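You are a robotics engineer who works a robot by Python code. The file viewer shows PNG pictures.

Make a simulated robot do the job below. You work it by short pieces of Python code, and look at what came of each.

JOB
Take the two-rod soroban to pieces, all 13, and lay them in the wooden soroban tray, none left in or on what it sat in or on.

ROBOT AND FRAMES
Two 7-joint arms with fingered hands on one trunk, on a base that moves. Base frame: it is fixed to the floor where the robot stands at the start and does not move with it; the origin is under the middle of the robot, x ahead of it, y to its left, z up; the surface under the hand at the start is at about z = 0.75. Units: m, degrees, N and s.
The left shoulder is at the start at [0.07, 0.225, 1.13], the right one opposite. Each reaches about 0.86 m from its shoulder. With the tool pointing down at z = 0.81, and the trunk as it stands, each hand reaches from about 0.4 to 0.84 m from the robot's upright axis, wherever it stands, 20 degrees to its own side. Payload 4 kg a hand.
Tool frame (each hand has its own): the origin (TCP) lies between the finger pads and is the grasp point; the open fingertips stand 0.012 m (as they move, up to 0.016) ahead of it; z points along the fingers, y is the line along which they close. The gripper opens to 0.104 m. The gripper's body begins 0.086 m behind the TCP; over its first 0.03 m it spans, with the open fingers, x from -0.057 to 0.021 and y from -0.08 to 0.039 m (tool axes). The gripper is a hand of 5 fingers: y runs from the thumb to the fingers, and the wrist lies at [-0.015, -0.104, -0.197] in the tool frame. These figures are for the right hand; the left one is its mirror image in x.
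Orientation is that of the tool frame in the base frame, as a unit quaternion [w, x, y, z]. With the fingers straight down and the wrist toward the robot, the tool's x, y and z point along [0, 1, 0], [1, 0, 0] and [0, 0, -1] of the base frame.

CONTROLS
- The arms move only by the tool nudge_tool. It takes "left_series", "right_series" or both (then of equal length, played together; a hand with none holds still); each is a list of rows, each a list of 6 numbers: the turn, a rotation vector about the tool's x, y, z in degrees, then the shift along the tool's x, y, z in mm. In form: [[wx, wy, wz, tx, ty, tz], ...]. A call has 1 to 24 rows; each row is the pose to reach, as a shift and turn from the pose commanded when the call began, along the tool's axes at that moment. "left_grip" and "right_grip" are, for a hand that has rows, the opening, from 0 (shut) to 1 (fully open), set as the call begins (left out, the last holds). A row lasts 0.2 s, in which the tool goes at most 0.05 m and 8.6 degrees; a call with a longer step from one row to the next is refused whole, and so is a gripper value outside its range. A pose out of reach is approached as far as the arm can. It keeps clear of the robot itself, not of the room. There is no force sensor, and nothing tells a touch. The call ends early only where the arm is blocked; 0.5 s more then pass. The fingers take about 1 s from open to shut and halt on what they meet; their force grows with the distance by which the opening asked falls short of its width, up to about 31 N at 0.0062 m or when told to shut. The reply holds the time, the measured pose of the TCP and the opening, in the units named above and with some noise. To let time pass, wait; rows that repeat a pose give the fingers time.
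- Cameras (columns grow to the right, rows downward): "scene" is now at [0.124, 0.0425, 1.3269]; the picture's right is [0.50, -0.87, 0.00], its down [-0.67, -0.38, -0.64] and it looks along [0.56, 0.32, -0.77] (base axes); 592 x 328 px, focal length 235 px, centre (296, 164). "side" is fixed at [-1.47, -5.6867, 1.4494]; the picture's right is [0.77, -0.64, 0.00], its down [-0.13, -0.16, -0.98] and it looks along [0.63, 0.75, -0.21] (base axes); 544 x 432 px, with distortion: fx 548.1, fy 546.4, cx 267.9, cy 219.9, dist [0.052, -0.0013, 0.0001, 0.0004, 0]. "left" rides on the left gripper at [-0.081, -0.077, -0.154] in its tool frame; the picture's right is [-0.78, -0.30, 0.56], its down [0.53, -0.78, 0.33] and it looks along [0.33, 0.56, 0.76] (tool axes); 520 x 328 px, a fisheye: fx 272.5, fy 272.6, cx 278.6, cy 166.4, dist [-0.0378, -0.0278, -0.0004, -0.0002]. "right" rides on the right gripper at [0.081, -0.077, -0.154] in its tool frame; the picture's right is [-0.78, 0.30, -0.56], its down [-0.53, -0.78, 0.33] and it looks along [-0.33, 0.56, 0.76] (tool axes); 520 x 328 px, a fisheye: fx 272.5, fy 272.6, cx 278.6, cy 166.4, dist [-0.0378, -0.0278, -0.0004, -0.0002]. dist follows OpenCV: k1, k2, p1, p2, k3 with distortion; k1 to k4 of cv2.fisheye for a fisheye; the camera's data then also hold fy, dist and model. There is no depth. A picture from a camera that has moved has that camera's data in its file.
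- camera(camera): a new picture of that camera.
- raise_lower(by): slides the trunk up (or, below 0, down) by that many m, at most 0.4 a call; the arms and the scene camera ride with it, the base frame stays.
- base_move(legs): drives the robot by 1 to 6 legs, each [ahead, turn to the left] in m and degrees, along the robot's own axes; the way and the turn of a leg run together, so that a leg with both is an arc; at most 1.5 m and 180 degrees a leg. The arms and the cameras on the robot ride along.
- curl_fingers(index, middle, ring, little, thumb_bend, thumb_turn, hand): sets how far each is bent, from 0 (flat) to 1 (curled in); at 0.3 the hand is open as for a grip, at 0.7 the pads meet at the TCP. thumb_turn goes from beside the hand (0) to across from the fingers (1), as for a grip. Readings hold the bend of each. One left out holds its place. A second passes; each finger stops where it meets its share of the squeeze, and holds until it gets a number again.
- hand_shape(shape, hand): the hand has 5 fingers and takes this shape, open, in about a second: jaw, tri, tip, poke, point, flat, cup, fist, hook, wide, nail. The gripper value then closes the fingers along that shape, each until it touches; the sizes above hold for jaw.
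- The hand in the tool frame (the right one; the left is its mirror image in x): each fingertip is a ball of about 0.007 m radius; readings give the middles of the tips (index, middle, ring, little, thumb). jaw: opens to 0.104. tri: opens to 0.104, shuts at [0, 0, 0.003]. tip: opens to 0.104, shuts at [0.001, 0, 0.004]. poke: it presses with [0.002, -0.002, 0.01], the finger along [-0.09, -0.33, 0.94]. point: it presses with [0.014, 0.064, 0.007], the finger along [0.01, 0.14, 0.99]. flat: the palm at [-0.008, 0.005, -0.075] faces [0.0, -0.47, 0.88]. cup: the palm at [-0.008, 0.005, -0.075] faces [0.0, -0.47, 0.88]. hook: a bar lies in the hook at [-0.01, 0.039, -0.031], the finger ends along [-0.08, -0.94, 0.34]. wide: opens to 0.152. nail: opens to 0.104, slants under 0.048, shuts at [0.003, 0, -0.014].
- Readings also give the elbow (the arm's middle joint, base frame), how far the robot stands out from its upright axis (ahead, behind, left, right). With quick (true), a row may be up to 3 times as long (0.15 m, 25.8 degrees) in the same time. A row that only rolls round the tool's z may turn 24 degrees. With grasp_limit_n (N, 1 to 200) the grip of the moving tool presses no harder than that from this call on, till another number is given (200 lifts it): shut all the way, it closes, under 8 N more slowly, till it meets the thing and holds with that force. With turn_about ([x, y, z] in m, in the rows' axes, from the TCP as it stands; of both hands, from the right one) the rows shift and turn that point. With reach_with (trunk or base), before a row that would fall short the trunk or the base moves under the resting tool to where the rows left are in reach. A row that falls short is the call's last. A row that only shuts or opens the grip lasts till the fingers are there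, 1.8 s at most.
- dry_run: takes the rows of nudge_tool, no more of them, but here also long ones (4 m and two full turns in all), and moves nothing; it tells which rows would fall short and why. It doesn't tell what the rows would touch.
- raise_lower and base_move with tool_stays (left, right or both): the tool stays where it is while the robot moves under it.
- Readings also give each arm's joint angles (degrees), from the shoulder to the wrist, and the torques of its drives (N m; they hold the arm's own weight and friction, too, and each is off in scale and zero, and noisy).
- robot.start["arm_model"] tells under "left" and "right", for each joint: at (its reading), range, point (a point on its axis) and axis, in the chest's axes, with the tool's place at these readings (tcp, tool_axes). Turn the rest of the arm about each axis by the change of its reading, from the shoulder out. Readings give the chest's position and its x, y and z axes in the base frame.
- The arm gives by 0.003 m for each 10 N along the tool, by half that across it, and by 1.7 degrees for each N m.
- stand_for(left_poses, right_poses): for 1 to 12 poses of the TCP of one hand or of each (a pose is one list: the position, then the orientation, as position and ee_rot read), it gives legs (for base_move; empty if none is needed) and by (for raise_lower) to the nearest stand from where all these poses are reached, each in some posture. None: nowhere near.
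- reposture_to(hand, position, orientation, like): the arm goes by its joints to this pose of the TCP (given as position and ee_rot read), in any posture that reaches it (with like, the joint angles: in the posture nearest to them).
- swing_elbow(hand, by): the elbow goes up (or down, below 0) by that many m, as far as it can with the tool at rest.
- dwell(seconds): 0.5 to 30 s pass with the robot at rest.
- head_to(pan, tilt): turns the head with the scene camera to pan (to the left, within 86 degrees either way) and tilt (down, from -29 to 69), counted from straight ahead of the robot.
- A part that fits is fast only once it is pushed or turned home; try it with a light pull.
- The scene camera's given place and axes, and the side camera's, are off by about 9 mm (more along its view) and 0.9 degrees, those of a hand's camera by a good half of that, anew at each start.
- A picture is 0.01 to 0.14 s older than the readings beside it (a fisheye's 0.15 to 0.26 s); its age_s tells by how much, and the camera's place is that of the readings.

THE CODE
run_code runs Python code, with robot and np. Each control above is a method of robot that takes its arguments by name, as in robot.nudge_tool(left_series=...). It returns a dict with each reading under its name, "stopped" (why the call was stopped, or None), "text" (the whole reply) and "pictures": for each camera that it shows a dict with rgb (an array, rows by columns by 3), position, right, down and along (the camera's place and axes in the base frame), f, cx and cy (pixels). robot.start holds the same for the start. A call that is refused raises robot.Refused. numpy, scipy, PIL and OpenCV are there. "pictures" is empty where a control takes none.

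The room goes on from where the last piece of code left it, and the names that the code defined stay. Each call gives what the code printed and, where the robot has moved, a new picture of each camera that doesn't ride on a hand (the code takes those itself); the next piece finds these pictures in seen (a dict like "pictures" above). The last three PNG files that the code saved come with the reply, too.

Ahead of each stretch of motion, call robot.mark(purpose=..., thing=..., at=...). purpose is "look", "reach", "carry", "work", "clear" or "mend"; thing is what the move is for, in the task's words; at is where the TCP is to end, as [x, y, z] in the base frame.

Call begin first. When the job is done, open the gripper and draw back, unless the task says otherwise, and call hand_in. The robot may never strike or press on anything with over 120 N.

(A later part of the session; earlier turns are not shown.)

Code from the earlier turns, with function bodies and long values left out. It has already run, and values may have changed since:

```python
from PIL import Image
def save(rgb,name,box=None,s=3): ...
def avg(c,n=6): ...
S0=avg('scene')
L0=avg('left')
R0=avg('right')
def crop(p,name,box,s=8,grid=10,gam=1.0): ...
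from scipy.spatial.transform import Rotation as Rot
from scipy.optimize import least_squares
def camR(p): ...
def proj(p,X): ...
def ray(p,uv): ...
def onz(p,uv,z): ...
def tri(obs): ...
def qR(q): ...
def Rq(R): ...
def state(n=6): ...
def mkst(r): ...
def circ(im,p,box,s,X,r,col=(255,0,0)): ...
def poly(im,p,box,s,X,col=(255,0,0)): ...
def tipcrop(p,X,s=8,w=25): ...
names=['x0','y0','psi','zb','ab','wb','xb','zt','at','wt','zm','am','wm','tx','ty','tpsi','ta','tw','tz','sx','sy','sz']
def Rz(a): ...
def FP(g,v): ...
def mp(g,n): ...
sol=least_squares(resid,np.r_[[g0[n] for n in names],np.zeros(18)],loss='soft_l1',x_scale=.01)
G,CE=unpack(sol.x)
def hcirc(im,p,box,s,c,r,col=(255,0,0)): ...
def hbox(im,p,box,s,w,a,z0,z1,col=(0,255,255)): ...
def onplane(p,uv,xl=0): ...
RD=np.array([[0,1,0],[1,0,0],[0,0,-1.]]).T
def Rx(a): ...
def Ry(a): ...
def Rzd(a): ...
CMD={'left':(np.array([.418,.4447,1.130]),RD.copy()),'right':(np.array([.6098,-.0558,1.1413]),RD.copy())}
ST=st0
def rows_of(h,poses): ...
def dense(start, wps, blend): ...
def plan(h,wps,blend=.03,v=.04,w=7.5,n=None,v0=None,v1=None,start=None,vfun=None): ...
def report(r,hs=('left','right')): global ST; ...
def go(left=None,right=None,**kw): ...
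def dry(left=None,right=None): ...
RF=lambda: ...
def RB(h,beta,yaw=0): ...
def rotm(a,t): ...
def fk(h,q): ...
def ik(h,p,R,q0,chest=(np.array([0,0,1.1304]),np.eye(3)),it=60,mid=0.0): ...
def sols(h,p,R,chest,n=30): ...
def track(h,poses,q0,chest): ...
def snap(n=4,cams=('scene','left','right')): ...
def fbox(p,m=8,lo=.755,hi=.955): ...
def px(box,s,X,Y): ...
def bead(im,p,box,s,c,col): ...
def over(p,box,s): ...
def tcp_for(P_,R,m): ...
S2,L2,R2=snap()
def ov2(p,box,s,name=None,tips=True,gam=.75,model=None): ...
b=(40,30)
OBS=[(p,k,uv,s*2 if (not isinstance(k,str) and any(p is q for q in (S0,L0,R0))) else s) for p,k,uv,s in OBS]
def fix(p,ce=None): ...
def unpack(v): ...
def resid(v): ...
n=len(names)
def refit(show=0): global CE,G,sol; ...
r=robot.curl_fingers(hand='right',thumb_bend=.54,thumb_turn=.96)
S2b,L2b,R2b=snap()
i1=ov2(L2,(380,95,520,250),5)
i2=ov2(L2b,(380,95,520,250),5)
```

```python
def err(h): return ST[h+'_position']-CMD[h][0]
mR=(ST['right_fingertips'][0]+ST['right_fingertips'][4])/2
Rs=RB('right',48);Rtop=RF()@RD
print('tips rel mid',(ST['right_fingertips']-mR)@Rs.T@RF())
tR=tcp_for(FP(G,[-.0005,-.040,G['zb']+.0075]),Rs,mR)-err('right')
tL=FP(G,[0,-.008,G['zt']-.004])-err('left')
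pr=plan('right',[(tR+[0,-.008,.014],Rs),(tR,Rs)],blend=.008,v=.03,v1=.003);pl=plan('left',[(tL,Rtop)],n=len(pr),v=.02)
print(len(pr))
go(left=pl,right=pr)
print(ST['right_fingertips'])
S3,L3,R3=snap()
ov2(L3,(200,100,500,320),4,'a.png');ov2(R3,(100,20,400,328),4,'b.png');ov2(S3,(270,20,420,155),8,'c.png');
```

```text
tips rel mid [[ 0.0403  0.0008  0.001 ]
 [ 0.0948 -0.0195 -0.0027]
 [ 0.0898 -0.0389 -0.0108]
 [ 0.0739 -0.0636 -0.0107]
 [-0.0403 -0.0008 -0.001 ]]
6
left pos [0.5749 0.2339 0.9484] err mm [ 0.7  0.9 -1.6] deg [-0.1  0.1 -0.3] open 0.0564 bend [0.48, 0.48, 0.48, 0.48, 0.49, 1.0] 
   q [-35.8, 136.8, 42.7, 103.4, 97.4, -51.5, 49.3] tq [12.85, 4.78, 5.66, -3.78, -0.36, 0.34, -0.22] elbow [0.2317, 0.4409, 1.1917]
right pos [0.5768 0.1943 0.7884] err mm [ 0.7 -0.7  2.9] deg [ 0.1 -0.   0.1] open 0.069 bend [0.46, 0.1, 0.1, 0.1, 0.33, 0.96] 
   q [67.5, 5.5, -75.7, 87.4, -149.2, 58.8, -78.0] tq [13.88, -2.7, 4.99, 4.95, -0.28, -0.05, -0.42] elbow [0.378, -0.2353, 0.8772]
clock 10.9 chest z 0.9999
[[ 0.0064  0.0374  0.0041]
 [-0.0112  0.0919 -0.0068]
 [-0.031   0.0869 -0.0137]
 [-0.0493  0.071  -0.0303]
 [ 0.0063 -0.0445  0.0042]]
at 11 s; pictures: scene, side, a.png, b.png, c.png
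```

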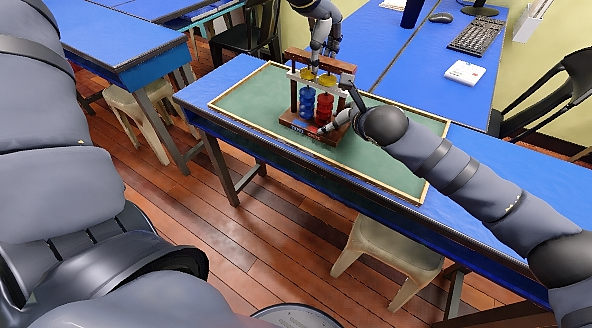

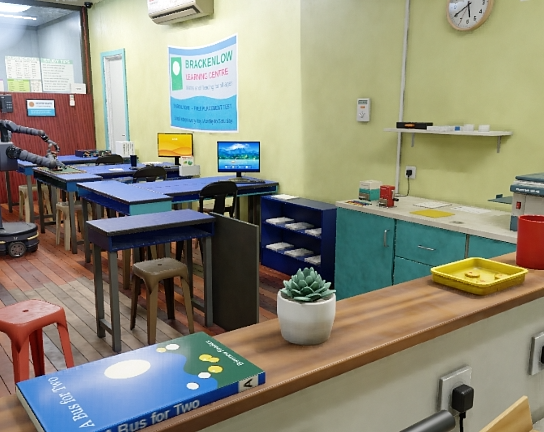

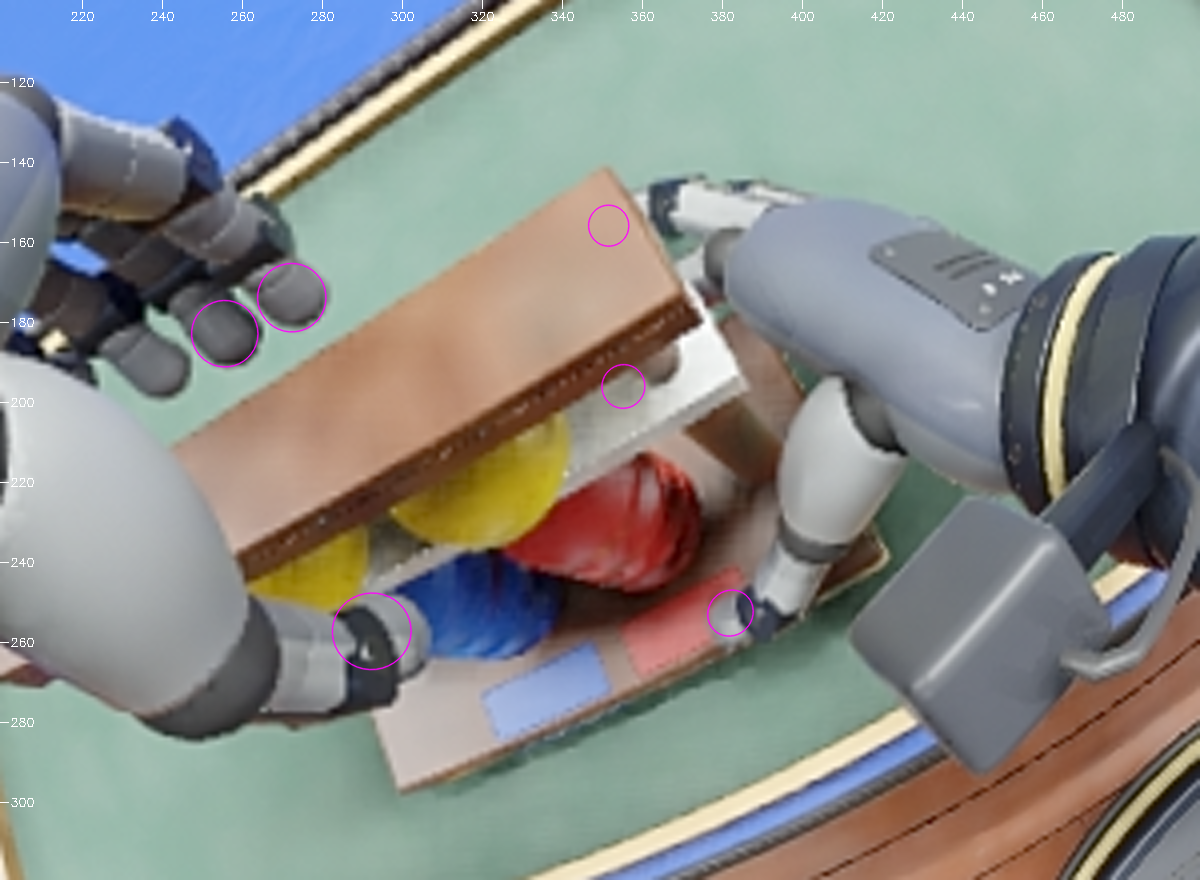

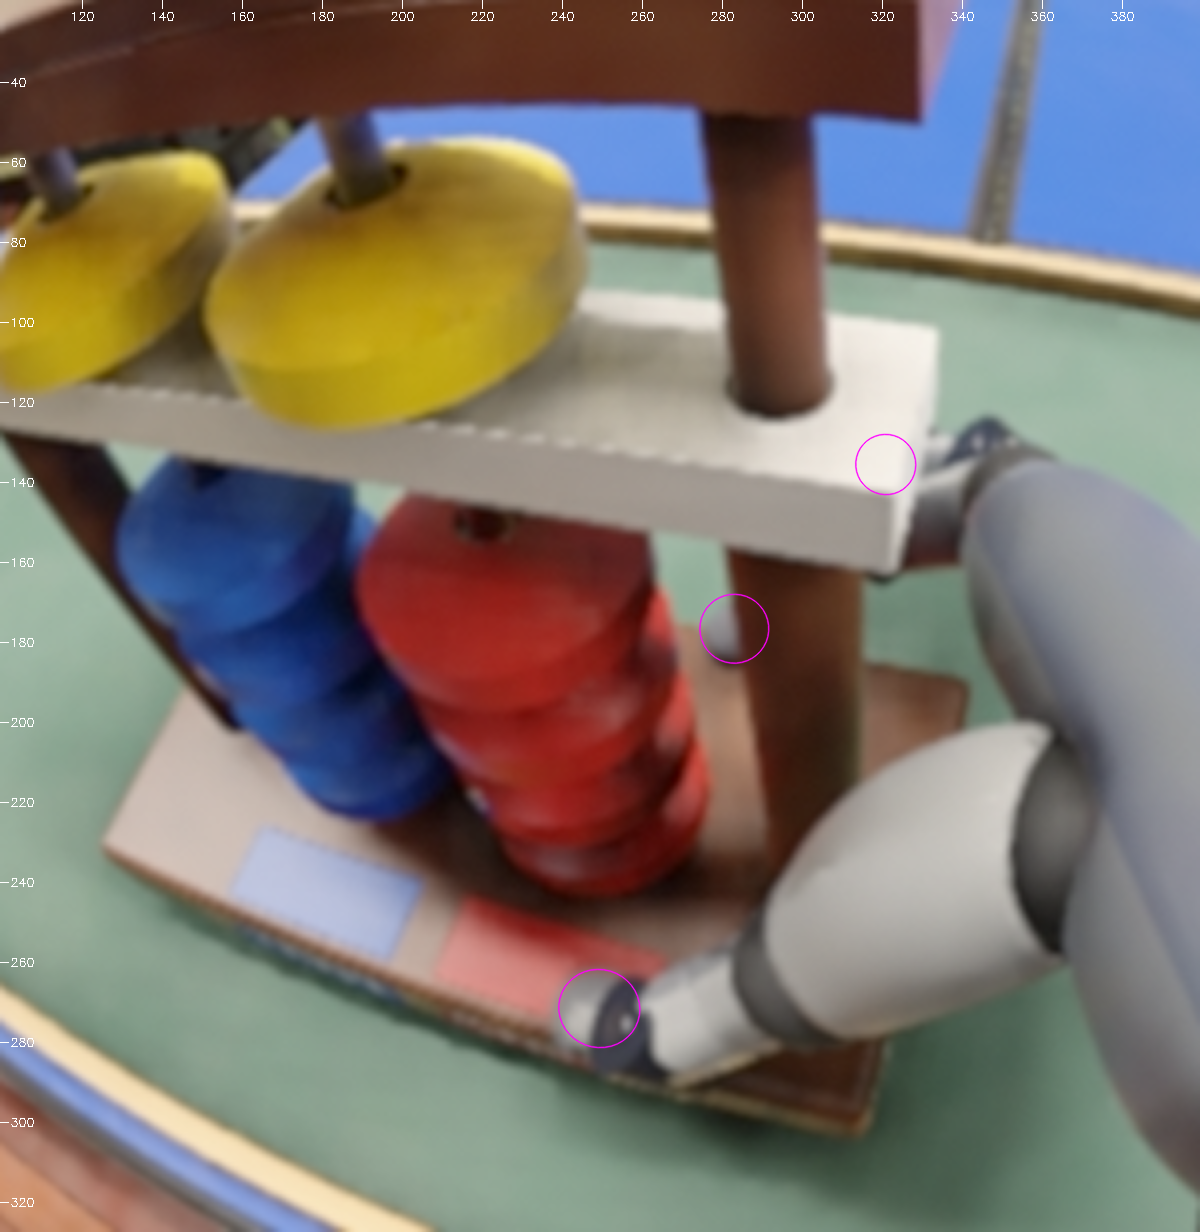

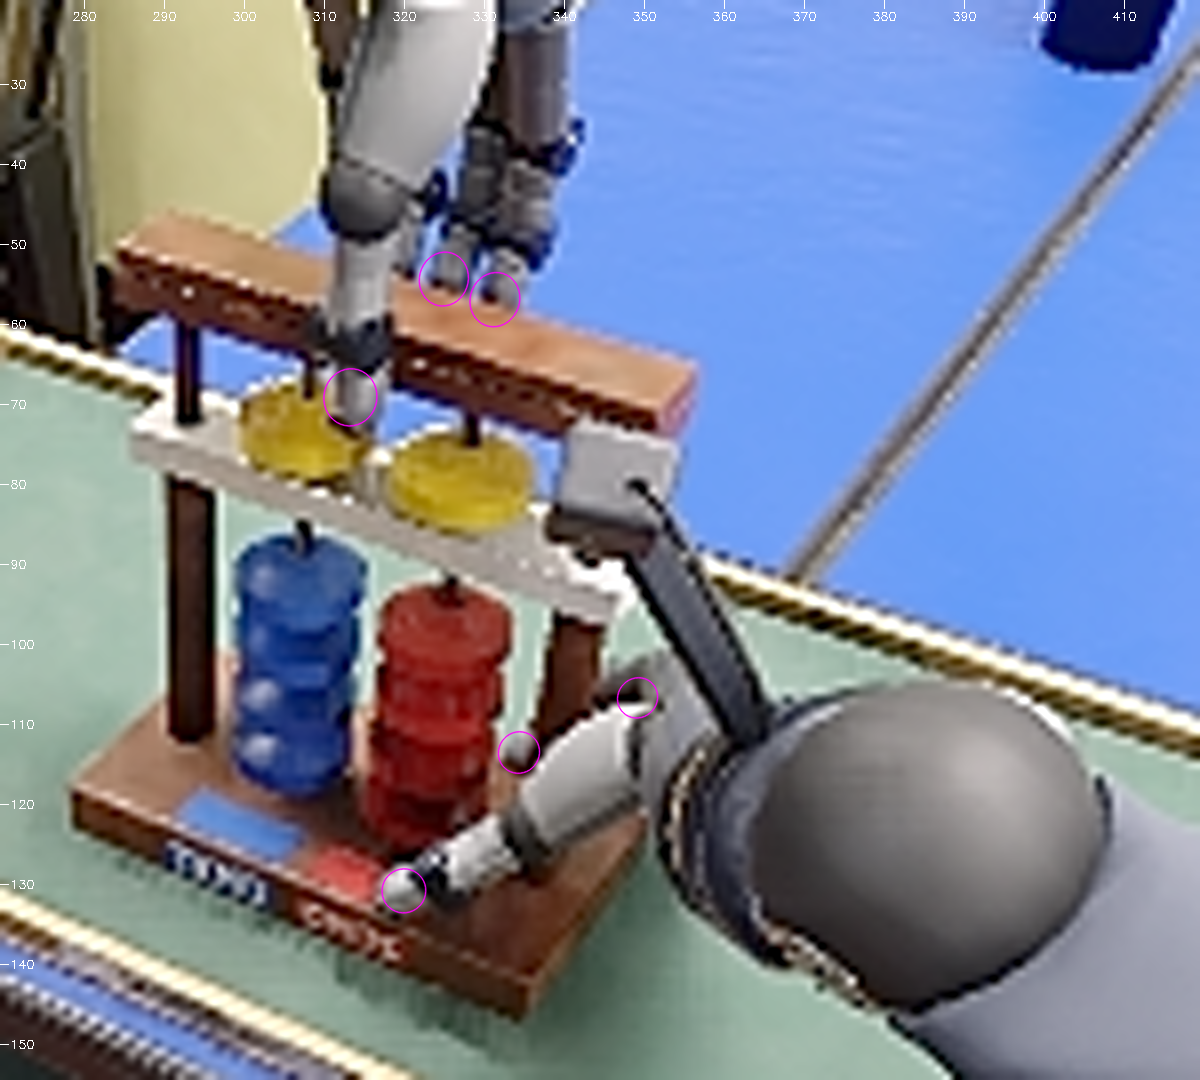

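```python
robot.mark(purpose="work",thing="top bar: pull it off the posts",at=list(map(float,CMD['left'][0]+[0,0,.012])))
p0,R_=CMD['left']
go(left=[(p0,R_)],left_grip=0)
print(ST['left_fingertips'])
go(left=[(p0+[0,0,z],R_) for z in (.002,.005,.008,.012)])
report(ST,['right']);print(ST['left_fingertips'],ST['right_fingertips'])
S4,L4,R4=snap()
ov2(L4,(200,100,500,320),4,'a.png');ov2(R4,(100,0,400,328),3,'b.png');ov2(S4,(270,20,420,155),8,'c.png');
```

```text
left pos [0.574  0.2335 0.9495] err mm [-0.2  0.5 -0.5] deg [-0.2  0.2 -0.3] open 0.0209 bend [0.6, 0.59, 0.6, 0.65, 0.63, 1.0] 
   q [-35.8, 136.7, 42.7, 103.4, 97.4, -51.5, 49.1] tq [13.36, 4.72, 5.82, -4.45, -0.57, 0.4, -0.05] elbow [0.2276, 0.4425, 1.1926]
clock 13.4 chest z 0.9998
[[-0.0072  0.0203  0.004 ]
 [ 0.0114  0.0219  0.0032]
 [ 0.0273  0.021   0.0002]
 [ 0.0421  0.0156 -0.0122]
 [ 0.0006 -0.0155  0.0026]]
left pos [0.5741 0.2341 0.9603] err mm [-0.1  1.1 -1.7] deg [-0.2  0.  -0.2] open 0.0206 bend [0.59, 0.6, 0.6, 0.65, 0.63, 1.0] 
   q [-35.1, 136.8, 43.3, 102.4, 99.0, -52.7, 47.8] tq [13.93, 5.02, 4.84, -3.79, -0.37, 0.37, -0.14] elbow [0.2246, 0.4387, 1.1938]
clock 14.7 chest z 1.0002
right pos [0.5748 0.1958 0.7895] err mm [-1.3  0.8  4. ] deg [ 0.3 -0.8  0.2] open 0.0837 bend [0.44 0.1  0.1  0.1  0.11 1.  ] 
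   q [  67.3    5.5  -75.8   87.6 -150.    58.5  -77.8] tq [13.73 -0.48  5.    3.92 -0.27  0.37 -0.16] elbow [ 0.3773 -0.2367  0.8784]
clock 14.7 chest z 1.0002
[[-0.0066  0.0207  0.0039]
 [ 0.0114  0.0219  0.0032]
 [ 0.0273  0.021   0.0002]
 [ 0.0418  0.0161 -0.0118]
 [-0.0015 -0.0164  0.0025]] [[ 0.0023  0.0417  0.002 ]
 [-0.0112  0.0919 -0.0068]
 [-0.031   0.0869 -0.0137]
 [-0.0493  0.071  -0.0303]
 [ 0.0014 -0.0573  0.0022]]
at 15 s; pictures: scene, side, a.png, b.png, c.png
```

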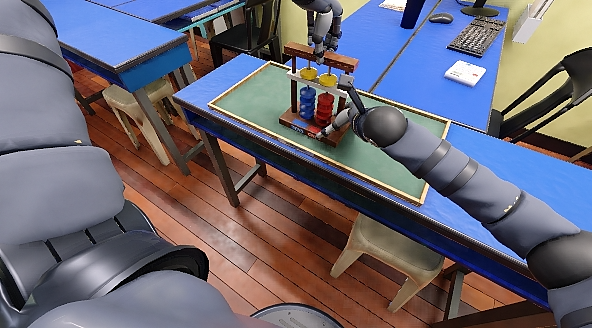

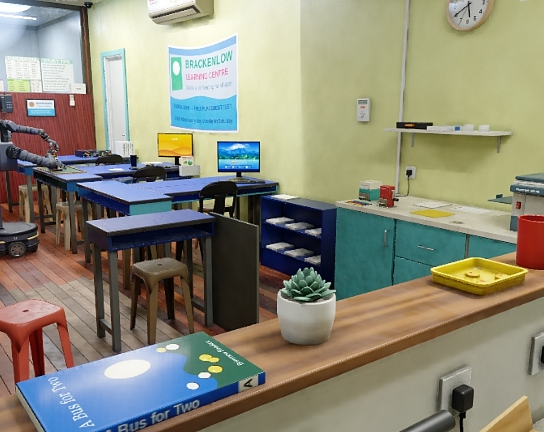

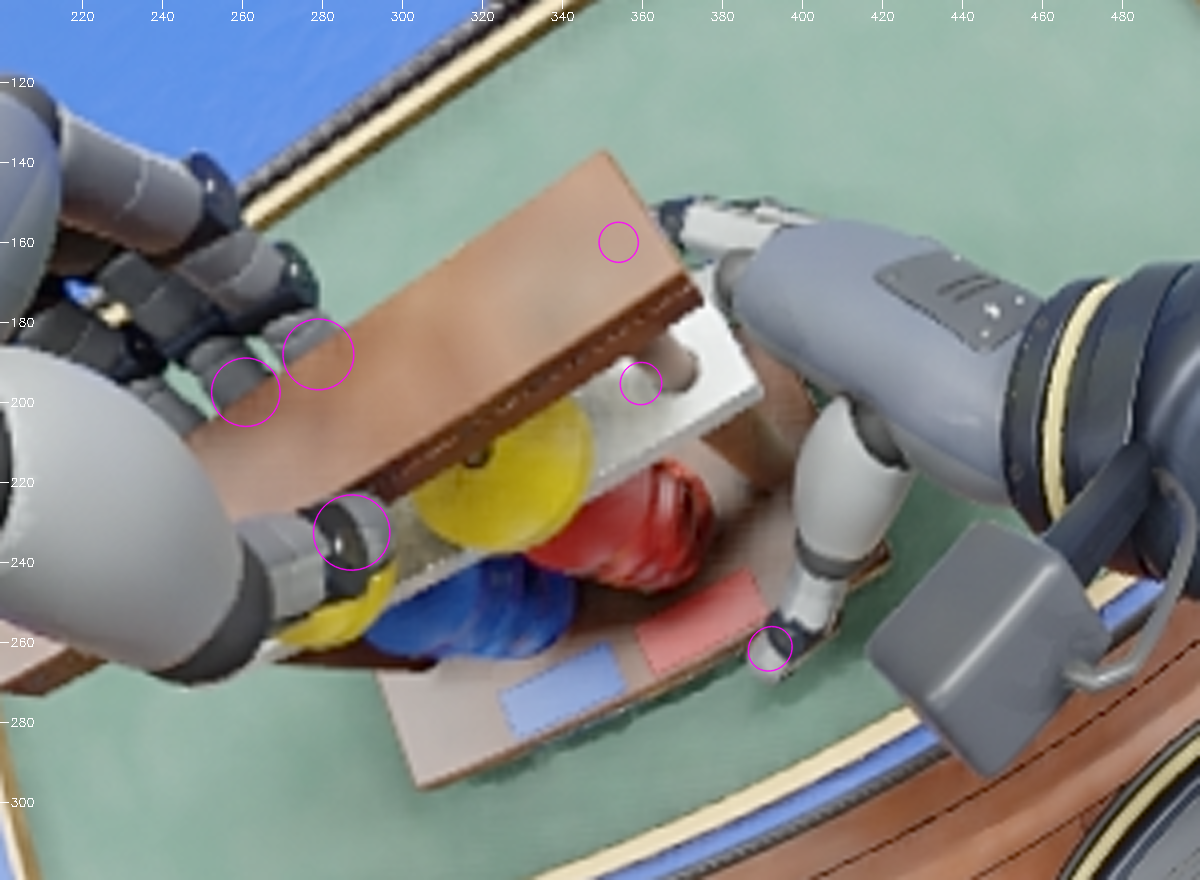

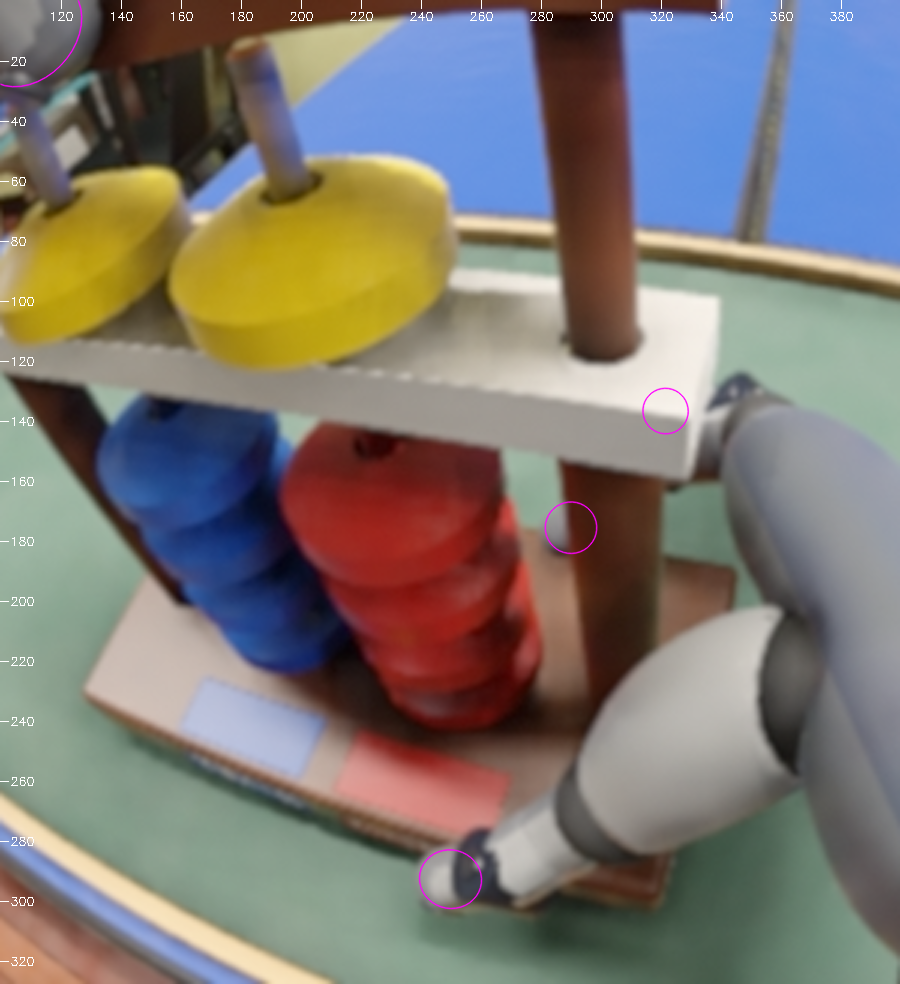

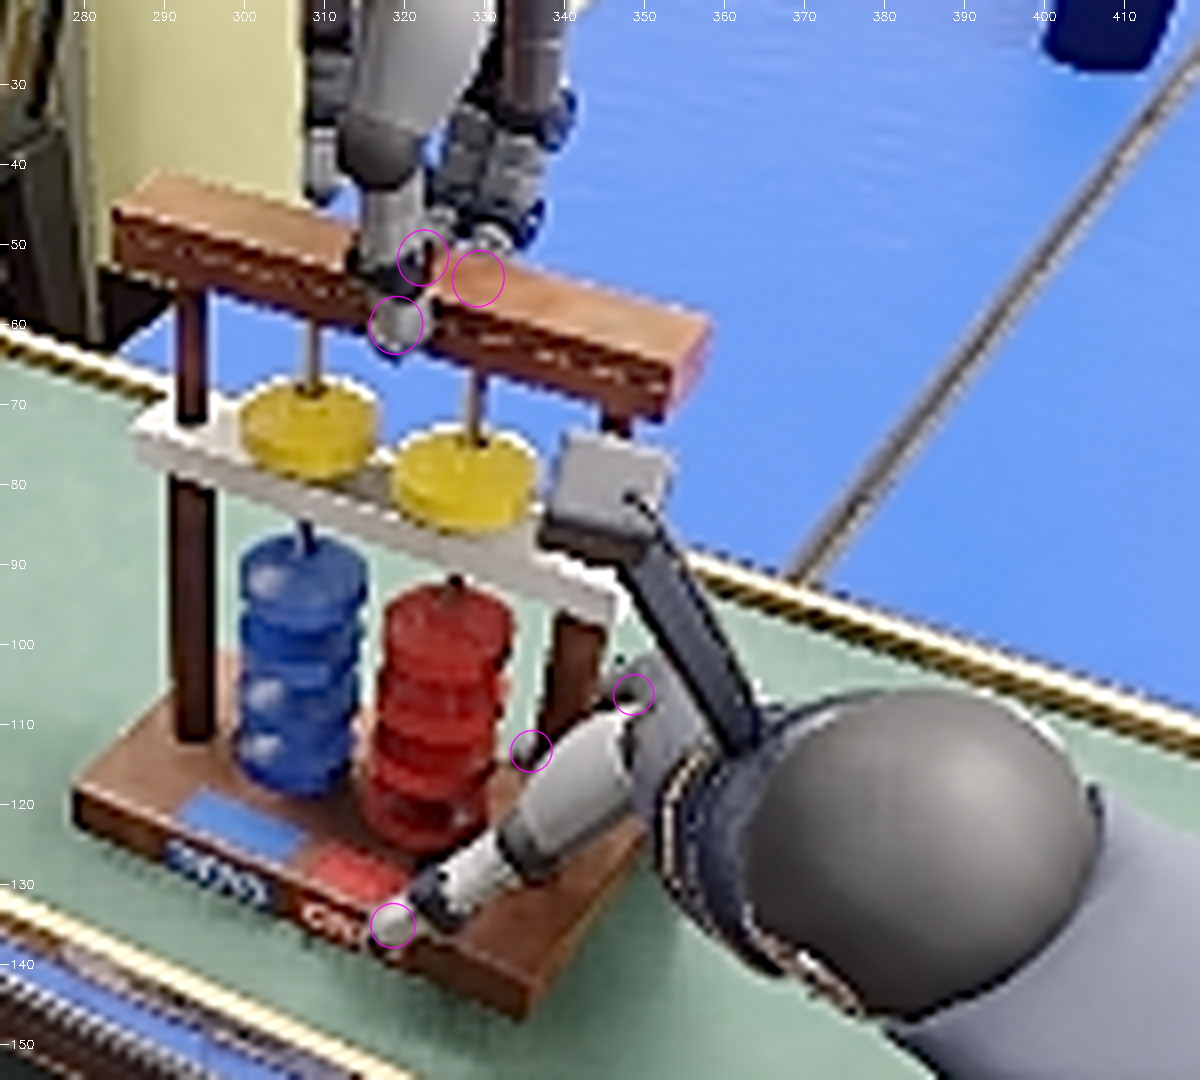

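```python
p0,R_=CMD['left']
robot.mark(purpose="work",thing="top bar: pull it off the posts",at=list(map(float,p0+[0,0,.025])))
go(left=[(p0+[0,0,z],R_) for z in (.004,.01,.018,.025)])
report(ST,['right']);print(ST['left_fingertips'],ST['right_fingertips'])
S5,L5,R5=snap()
ov2(L5,(150,100,500,320),3,'a.png');ov2(R5,(0,0,400,328),3,'b.png');ov2(S5,(270,10,420,155),7,'c.png');
```

```text
left pos [0.5732 0.2342 0.9854] err mm [-1.   1.2 -1.6] deg [-0.2  0.1 -0.1] open 0.0206 bend [0.59, 0.6, 0.6, 0.65, 0.63, 1.0] 
   q [-33.5, 137.3, 44.8, 100.1, 102.3, -55.5, 45.0] tq [13.23, 5.42, 5.46, -4.17, -0.48, 0.55, -0.17] elbow [0.2209, 0.4367, 1.2048]
clock 16.7 chest z 1.0001
right pos [0.5738 0.1968 0.7868] err mm [-2.3  1.8  1.3] deg [ 0.2 -0.4  0.3] open 0.0787 bend [0.47 0.1  0.1  0.1  0.33 0.98] 
   q [  67.2    5.4  -75.8   87.5 -149.7   58.6  -77.8] tq [15.11 -0.52  5.81  3.66 -0.67  0.25 -0.2 ] elbow [ 0.3773 -0.2367  0.8784]
clock 16.7 chest z 1.0001
[[-0.0084  0.0208  0.0039]
 [ 0.0096  0.0216  0.0035]
 [ 0.0273  0.021   0.0002]
 [ 0.0418  0.0161 -0.0118]
 [-0.0007 -0.0164  0.002 ]] [[ 0.007   0.0375  0.0042]
 [-0.0112  0.0919 -0.0068]
 [-0.031   0.0869 -0.0137]
 [-0.0493  0.071  -0.0303]
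 [ 0.0015 -0.056   0.0018]]
at 17 s; pictures: scene, side, a.png, b.png, c.png
```

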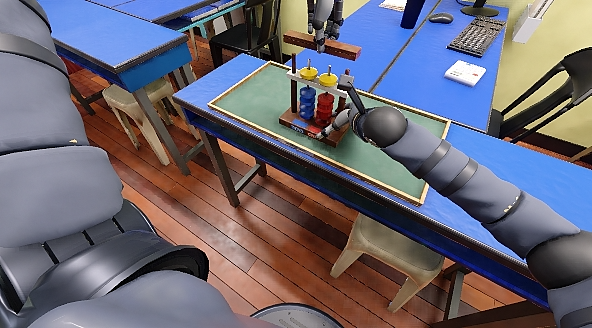

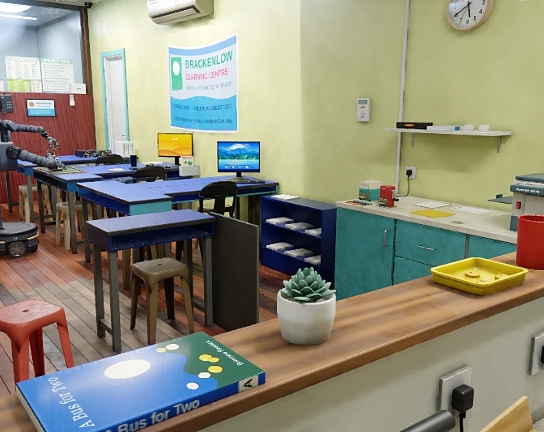

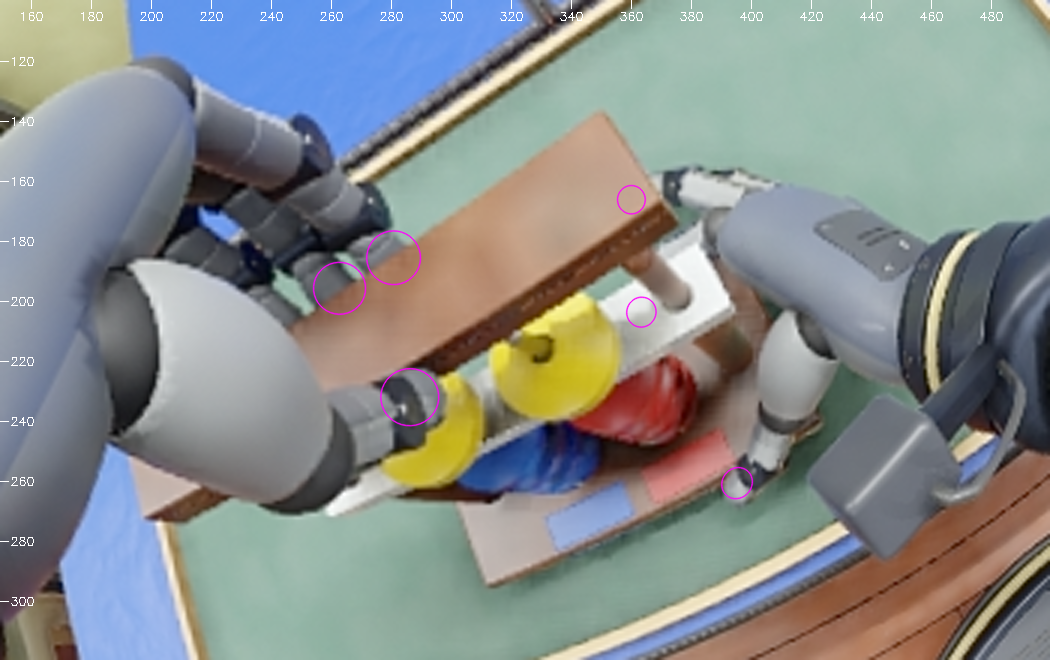

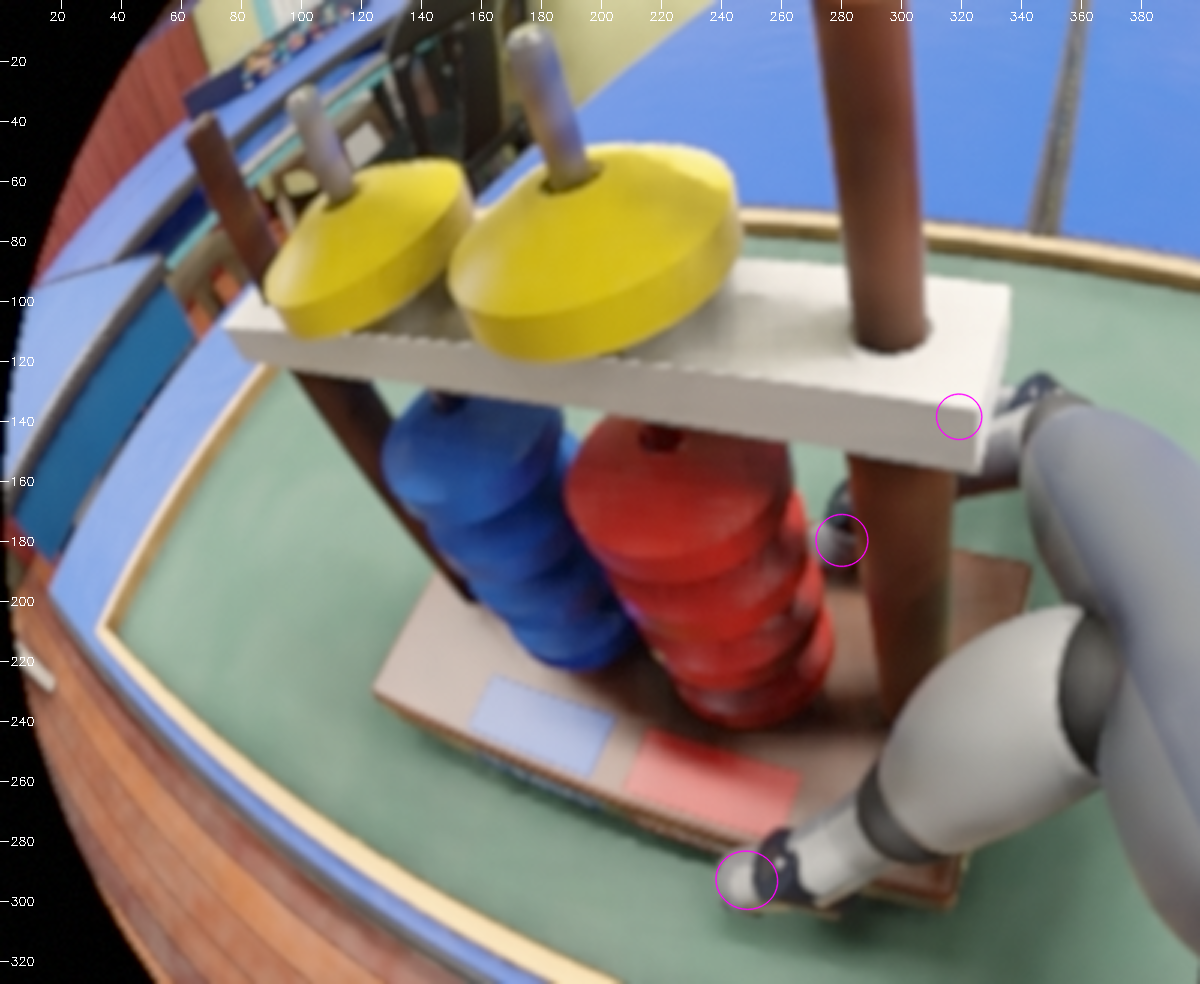

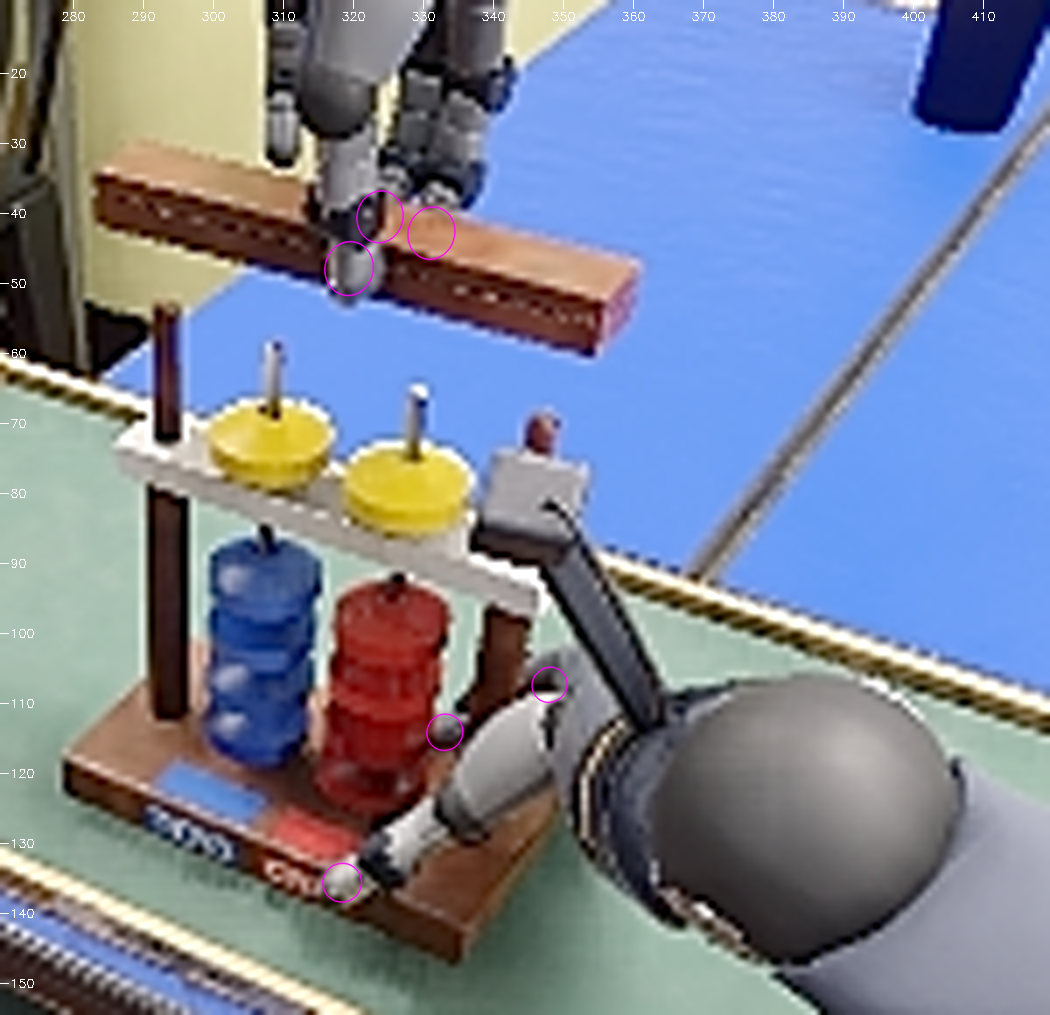

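```python
def to_tool(p,h,uv,xt):
    pf=fix(p);st=p['st'];R=st[h+'_R'];o=R.T@(pf['position']-st[h+'_position']);d=R.T@ray(pf,uv);return o+d*(xt-o[0])/d[0]
b=(380,95)
for n,X,Y,xt in [('idx tip',104,331,.006),('DIP',112,272,.006),('PIP',145,190,.006),('MCP',287,97,.008),('palm edge1',320,165,.008),('palm edge2',380,208,.008),('palm edge3',460,240,.008),('th base',525,290,.006),('th MCP',428,505,.004),('th IP',356,632,.003),('th nail',303,708,.003),('th thick in',400,350,.005),('mid PIP',162,70,-.011),('mid DIP',88,95,-.011)]:
    print(n,to_tool(L2,'right',px(b,5,X,Y),xt))
def tri_tool(obs,h):
    A=np.zeros((3,3));bb=np.zeros(3)
    for p,uv in obs:
        pf=fix(p);st=p['st'];R=st[h+'_R'];o=R.T@(pf['position']-st[h+'_position']);d=R.T@ray(pf,uv);M=np.eye(3)-np.outer(d,d);A+=M;bb+=M@o
    return np.linalg.solve(A,bb)
for p,uv in ((S5,px((270,10),7,166,303)),(S5,px((270,10),7,275,343)),(S5,px((270,10),7,419,387)),(S5,px((270,10),7,543,414)),(R5,px((0,0),3,527,33)),(R5,px((0,0),3,302,90)),(R5,px((0,0),3,203,120))):
    print('top',onplane(fix(p),uv,0))
ZF=G['zb']-.0175
p0,R_=CMD['left']
pl=plan('left',[(FP(G,[.07,.09,.992]),R_),(FP(G,[.16,.192,.86]),R_),(FP(G,[.16,.192,ZF+.0135])-err('left'),R_)],blend=.07,v=.045,v1=.004)
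mT=np.array([.003,0,.004]);Ry_=RB('right',50)
pr=plan('right',[(CMD['right'][0]+RF()@[0,-.06,.075],Rs),(tcp_for(FP(G,[0,-.115,.965]),Ry_,mT),Ry_)],blend=.04,n=len(pl),v0=.006)
print(len(pl));dry(left=pl,right=pr);
```

```text
idx tip [0.006  0.038  0.0044]
DIP [ 0.006   0.045  -0.0081]
PIP [ 0.006   0.0492 -0.0306]
MCP [ 0.008   0.0308 -0.0768]
palm edge1 [ 0.008   0.0169 -0.0731]
palm edge2 [ 0.008   0.0016 -0.0784]
palm edge3 [ 0.008  -0.0147 -0.0888]
th base [ 0.006  -0.0296 -0.0933]
th MCP [ 0.004  -0.0435 -0.0475]
th IP [ 0.003  -0.0532 -0.0141]
th nail [ 0.003  -0.0592  0.0101]
th thick in [ 0.005  -0.0182 -0.0617]
mid PIP [-0.011   0.0725 -0.0426]
mid DIP [-0.011   0.088  -0.0197]
top [0.     0.0674 0.9462]
top [0.     0.0256 0.944 ]
top [ 0.     -0.0264  0.944 ]
top [ 0.     -0.0678  0.9473]
top [ 0.     -0.026   0.9438]
top [0.     0.0251 0.9448]
top [0.     0.0656 0.9478]
12
left hand would fall short: row 9, 10, 11, 12 (row 9: joint 1, 2 at its end (1 is at the shoulder); short by 0.018 m and 0.0 degrees; another posture of the arm reaches the last pose; with reach_with the robot looks for a place from which the rows are in reach)
left fingertips at the last pose, as now bent (base frame): [[0.769, 0.415, 0.772], [0.77, 0.433, 0.772], [0.77, 0.45, 0.776], [0.766, 0.465, 0.788], [0.732, 0.424, 0.774]]
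right fingertips at the last pose, as now bent (base frame): [[0.607, 0.128, 0.967], [0.661, 0.105, 0.964], [0.655, 0.085, 0.957], [0.637, 0.062, 0.957], [0.514, 0.128, 0.965]]
at 17 s; pictures: scene, side
```

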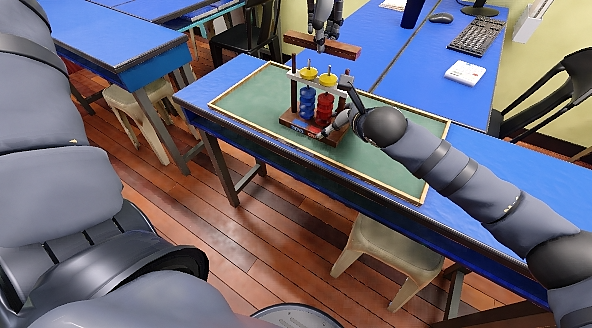

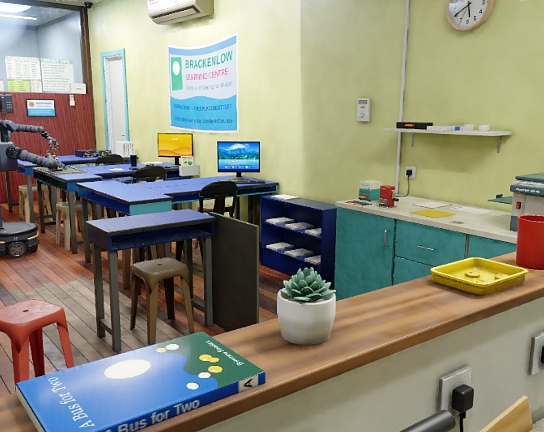

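```python
ch=(np.array([0,0,1.0]),np.eye(3))
def toF(X): return (np.array(X)-[G['x0'],G['y0'],0])@RF()
q0=ST['left_joint angles']
tgt=FP(G,[.13,.192,.97])
for nm,t in (('above',tgt),('down',FP(G,[.16,.192,.775]))):
    print(nm)
    for mg,q,P in sols('left',t,R_,ch,40): print('   ',round(mg),np.round(q),'elbow',P[3])
for seed in ([60,50,-40,70,70,-80,20],[80,45,-70,70,70,-70,30],[50,40,-10,70,60,-90,0]):
    q1,e,P=ik('left',tgt,R_,seed,ch);print(np.round(q1),e,P[3])
    for t in np.linspace(0,1,11):
        p,R,P,_=fk('left',q0+(q1-q0)*t);p=p+ch[0]
        print('   ',toF(p),'rail ends',toF(p+R@[-.076,0,.011]),toF(p+R@[.092,0,.011]))
```

```text
above
    36 [ 97.  40. -62.  43.  71. -79.  -4.] elbow [0.3307 0.4239 1.0406]
    26 [ 98.   3.  66.  43. -51. -86. -44.] elbow [0.3941 0.2579 1.0553]
    25 [114.   2. 108.  43. -92. -70. -49.] elbow [0.3735 0.254  1.1276]
    22 [ 85.  25.  -5.  43.  22. -93. -17.] elbow [0.3709 0.3613 0.9932]
    5 [-61. 141.  57.  43. 118. -60.  -5.] elbow [0.3075 0.421  1.1198]
down
    38 [ 85.  40. -84.  40.  88. -52.  -5.] elbow [0.3335 0.4232 0.98  ]
    38 [ 67.  28. -16.  40.  36. -70. -16.] elbow [0.349  0.3734 0.9038]
    37 [ 68.  14.  24.  40.  -0. -75. -30.] elbow [0.3725 0.3119 0.8996]
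    26 [ 94.   3. 109.  40. -77. -56. -55.] elbow [0.3982 0.2597 1.0152]
    26 [ 93.   3. 107.  40. 105.  57. 125.] elbow [0.3985 0.2584 1.0116]
    1 [  71.   34.  -40.   40. -125.   65.  171.] elbow [0.3395 0.4009 0.9254]
[ 92.  37. -45.  43.  58. -83.  -6.] 2.8141266685194304e-05 [0.3411 0.4126 1.0217]
    [-0.0021 -0.009   0.9861] rail ends [-0.0024 -0.085   0.9754] [-0.0018  0.083   0.9748]
    [-0.0037  0.1303  1.0532] rail ends [0.0135 0.0562 1.0424] [-0.0209  0.2207  1.0423]
    [-0.0387  0.2563  1.0833] rail ends [-0.0073  0.1865  1.0768] [-0.0709  0.3417  1.0676]
    [-0.0815  0.3552  1.07  ] rail ends [-0.0404  0.2903  1.0698] [-0.1243  0.4341  1.0468]
    [-0.1086  0.4179  1.0223] rail ends [-0.0627  0.3566  1.0283] [-0.1571  0.4907  0.9917]
    [-0.1065  0.4411  0.9596] rail ends [-0.0602  0.3808  0.9706] [-0.1559  0.5105  0.9232]
    [-0.0742  0.4277  0.9038] rail ends [-0.0315  0.3654  0.9177] [-0.1203  0.4975  0.864 ]
    [-0.0211  0.3853  0.8719] rail ends [0.0141 0.3185 0.886 ] [-0.0598  0.4594  0.8319]
    [0.0389 0.3248 0.8725] rail ends [0.0633 0.2527 0.883 ] [0.0114 0.4055 0.8364]
    [0.0925 0.2573 0.9064] rail ends [0.1043 0.1814 0.9087] [0.0787 0.3449 0.8797]
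    [0.13  0.192 0.97 ] rail ends [0.13  0.116 0.959] [0.13  0.284 0.959]
[ 98.  41. -66.  43.  74. -77.  -3.] 2.5049817499410692e-05 [0.3281 0.4261 1.046 ]
    [-0.0021 -0.009   0.9861] rail ends [-0.0024 -0.085   0.9754] [-0.0018  0.083   0.9748]
    [-0.0061  0.1326  1.046 ] rail ends [0.012  0.0586 1.0363] [-0.0248  0.2225  1.0335]
    [-0.042   0.2574  1.0682] rail ends [-0.0097  0.1879  1.0642] [-0.0761  0.3415  1.0494]
    [-0.0832  0.3515  1.0479] rail ends [-0.0417  0.2869  1.0512] [-0.1272  0.4282  1.0204]
    [-0.1063  0.4067  0.9959] rail ends [-0.0608  0.3457  1.0062] [-0.1549  0.477   0.9602]
    [-0.0995  0.4216  0.933 ] rail ends [-0.0544  0.3615  0.9487] [-0.148   0.4886  0.8912]
    [-0.0642  0.4014  0.8808] rail ends [-0.0235  0.339   0.8995] [-0.1085  0.4691  0.8357]
    [-0.0111  0.3563  0.8547] rail ends [0.0215 0.2893 0.8731] [-0.0474  0.4288  0.8098]
    [0.0461 0.2989 0.8612] rail ends [0.0678 0.2265 0.8751] [0.021  0.3786 0.8214]
    [0.0957 0.2412 0.9005] rail ends [0.1056 0.1651 0.9046] [0.0837 0.3284 0.8717]
    [0.13  0.192 0.97 ] rail ends [0.13  0.116 0.959] [0.13  0.284 0.959]
[ 87.  32. -26.  43.  42. -88. -10.] 0.0001026330270179202 [0.3545 0.3929 1.0041]
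    [-0.0021 -0.009   0.9861] rail ends [-0.0024 -0.085   0.9754] [-0.0018  0.083   0.9748]
    [-0.0018  0.1296  1.0611] rail ends [0.0146 0.0555 1.0493] [-0.0176  0.2204  1.0515]
    [-0.0372  0.2581  1.0987] rail ends [-0.0064  0.1883  1.0901] [-0.068   0.3445  1.0857]
    [-0.0828  0.3623  1.0908] rail ends [-0.0417  0.2975  1.0878] [-0.1249  0.4425  1.0714]
    [-0.1142  0.4317  1.0452] rail ends [-0.0674  0.3708  1.048 ] [-0.163   0.5059  1.0189]
    [-0.116   0.4615  0.9808] rail ends [-0.068   0.402   0.9882] [-0.1667  0.5321  0.9487]
    [-0.0854  0.4527  0.9203] rail ends [-0.0404  0.3913  0.9306] [-0.1337  0.5233  0.8847]
    [-0.0311  0.4114  0.8826] rail ends [0.0069 0.3455 0.8934] [-0.0725  0.4859  0.8462]
    [0.0324 0.3471 0.8782] rail ends [0.0595 0.2757 0.8862] [0.0022 0.4281 0.8449]
    [0.0899 0.2707 0.9089] rail ends [0.1035 0.1952 0.9098] [0.0742 0.3585 0.8837]
    [0.1299 0.192  0.97  ] rail ends [0.1299 0.116  0.9589] [0.1299 0.284  0.959 ]
at 17 s; pictures: none, as the robot has not moved
```

```python
tL=FP(G,[-.04,.203,ZF+.0135])-err('left')
pl=plan('left',[(FP(G,[-.04,.203,.992]),R_),(tL,R_)],blend=.06,v=.045,v1=.004)
pr=plan('right',[(CMD['right'][0]+RF()@[0,-.06,.075],Rs),(tcp_for(FP(G,[0,-.115,.965]),Ry_,mT),Ry_)],blend=.04,n=len(pl),v0=.006)
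print(np.array([toF(p) for p,_ in pl]))
r=dry(left=pl,right=pr)
if 'every row' in r['text']:
    robot.mark(purpose="carry",thing="top bar to the soroban tray",at=list(map(float,tL)))
    go(left=pl,right=pr)
    print(ST['left_fingertips'],ST['right_fingertips'])
    S6,L6,R6=snap()
    ov2(L6,(150,60,500,320),3,'a.png');ov2(S6,(200,10,420,155),5,'c.png');
```

```text
[[-0.0055  0.0117  0.9874]
 [-0.0113  0.044   0.9882]
 [-0.0189  0.0858  0.9892]
 [-0.0266  0.1286  0.9902]
 [-0.0342  0.171   0.987 ]
 [-0.0392  0.1995  0.9569]
 [-0.0396  0.2026  0.9137]
 [-0.0394  0.2024  0.8704]
 [-0.0392  0.2022  0.8331]
 [-0.0391  0.202   0.8051]
 [-0.039   0.2019  0.7865]
 [-0.039   0.2019  0.7768]]
every row is in reach
left fingertips at the last pose, as now bent (base frame): [[0.569, 0.437, 0.772], [0.57, 0.455, 0.772], [0.571, 0.472, 0.776], [0.567, 0.487, 0.788], [0.533, 0.446, 0.774]]
right fingertips at the last pose, as now bent (base frame): [[0.607, 0.128, 0.967], [0.661, 0.105, 0.964], [0.655, 0.085, 0.957], [0.637, 0.062, 0.957], [0.514, 0.128, 0.965]]
left pos [0.5478 0.4455 0.7768] err mm [-0.8 -0.2 -0. ] deg [-0.2  0.1 -0.1] open 0.0202 bend [0.6, 0.59, 0.6, 0.65, 0.63, 1.0] 
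   q [-44.8, 106.9, 30.2, 98.6, 86.1, -37.6, 22.5] tq [10.01, 9.66, 7.03, -0.99, -0.15, 0.67, -0.17] elbow [0.1569, 0.5389, 1.0637]
right pos [0.5709 0.1232 0.966 ] err mm [ 1.   0.8 -0.1] deg [ 0.1  0.2 -0.2] open 0.08 bend [0.46, 0.1, 0.1, 0.1, 0.33, 0.99] 
   q [84.7, 13.5, -64.2, 96.4, -127.2, 75.1, -85.0] tq [16.46, -0.52, 7.71, 3.6, -0.89, -0.64, -0.11] elbow [0.3963, -0.2832, 0.9781]
clock 20.3 chest z 1.0012
[[-0.0082  0.0197  0.0043]
 [ 0.0096  0.0216  0.0035]
 [ 0.0273  0.021   0.0002]
 [ 0.0418  0.0161 -0.0118]
 [-0.0002 -0.0157  0.0029]] [[ 0.0072  0.0381  0.0048]
 [-0.0112  0.0919 -0.0068]
 [-0.031   0.0869 -0.0137]
 [-0.0493  0.071  -0.0303]
 [ 0.0017 -0.0557  0.0017]]
at 20 s; pictures: scene, side, a.png, c.png
```

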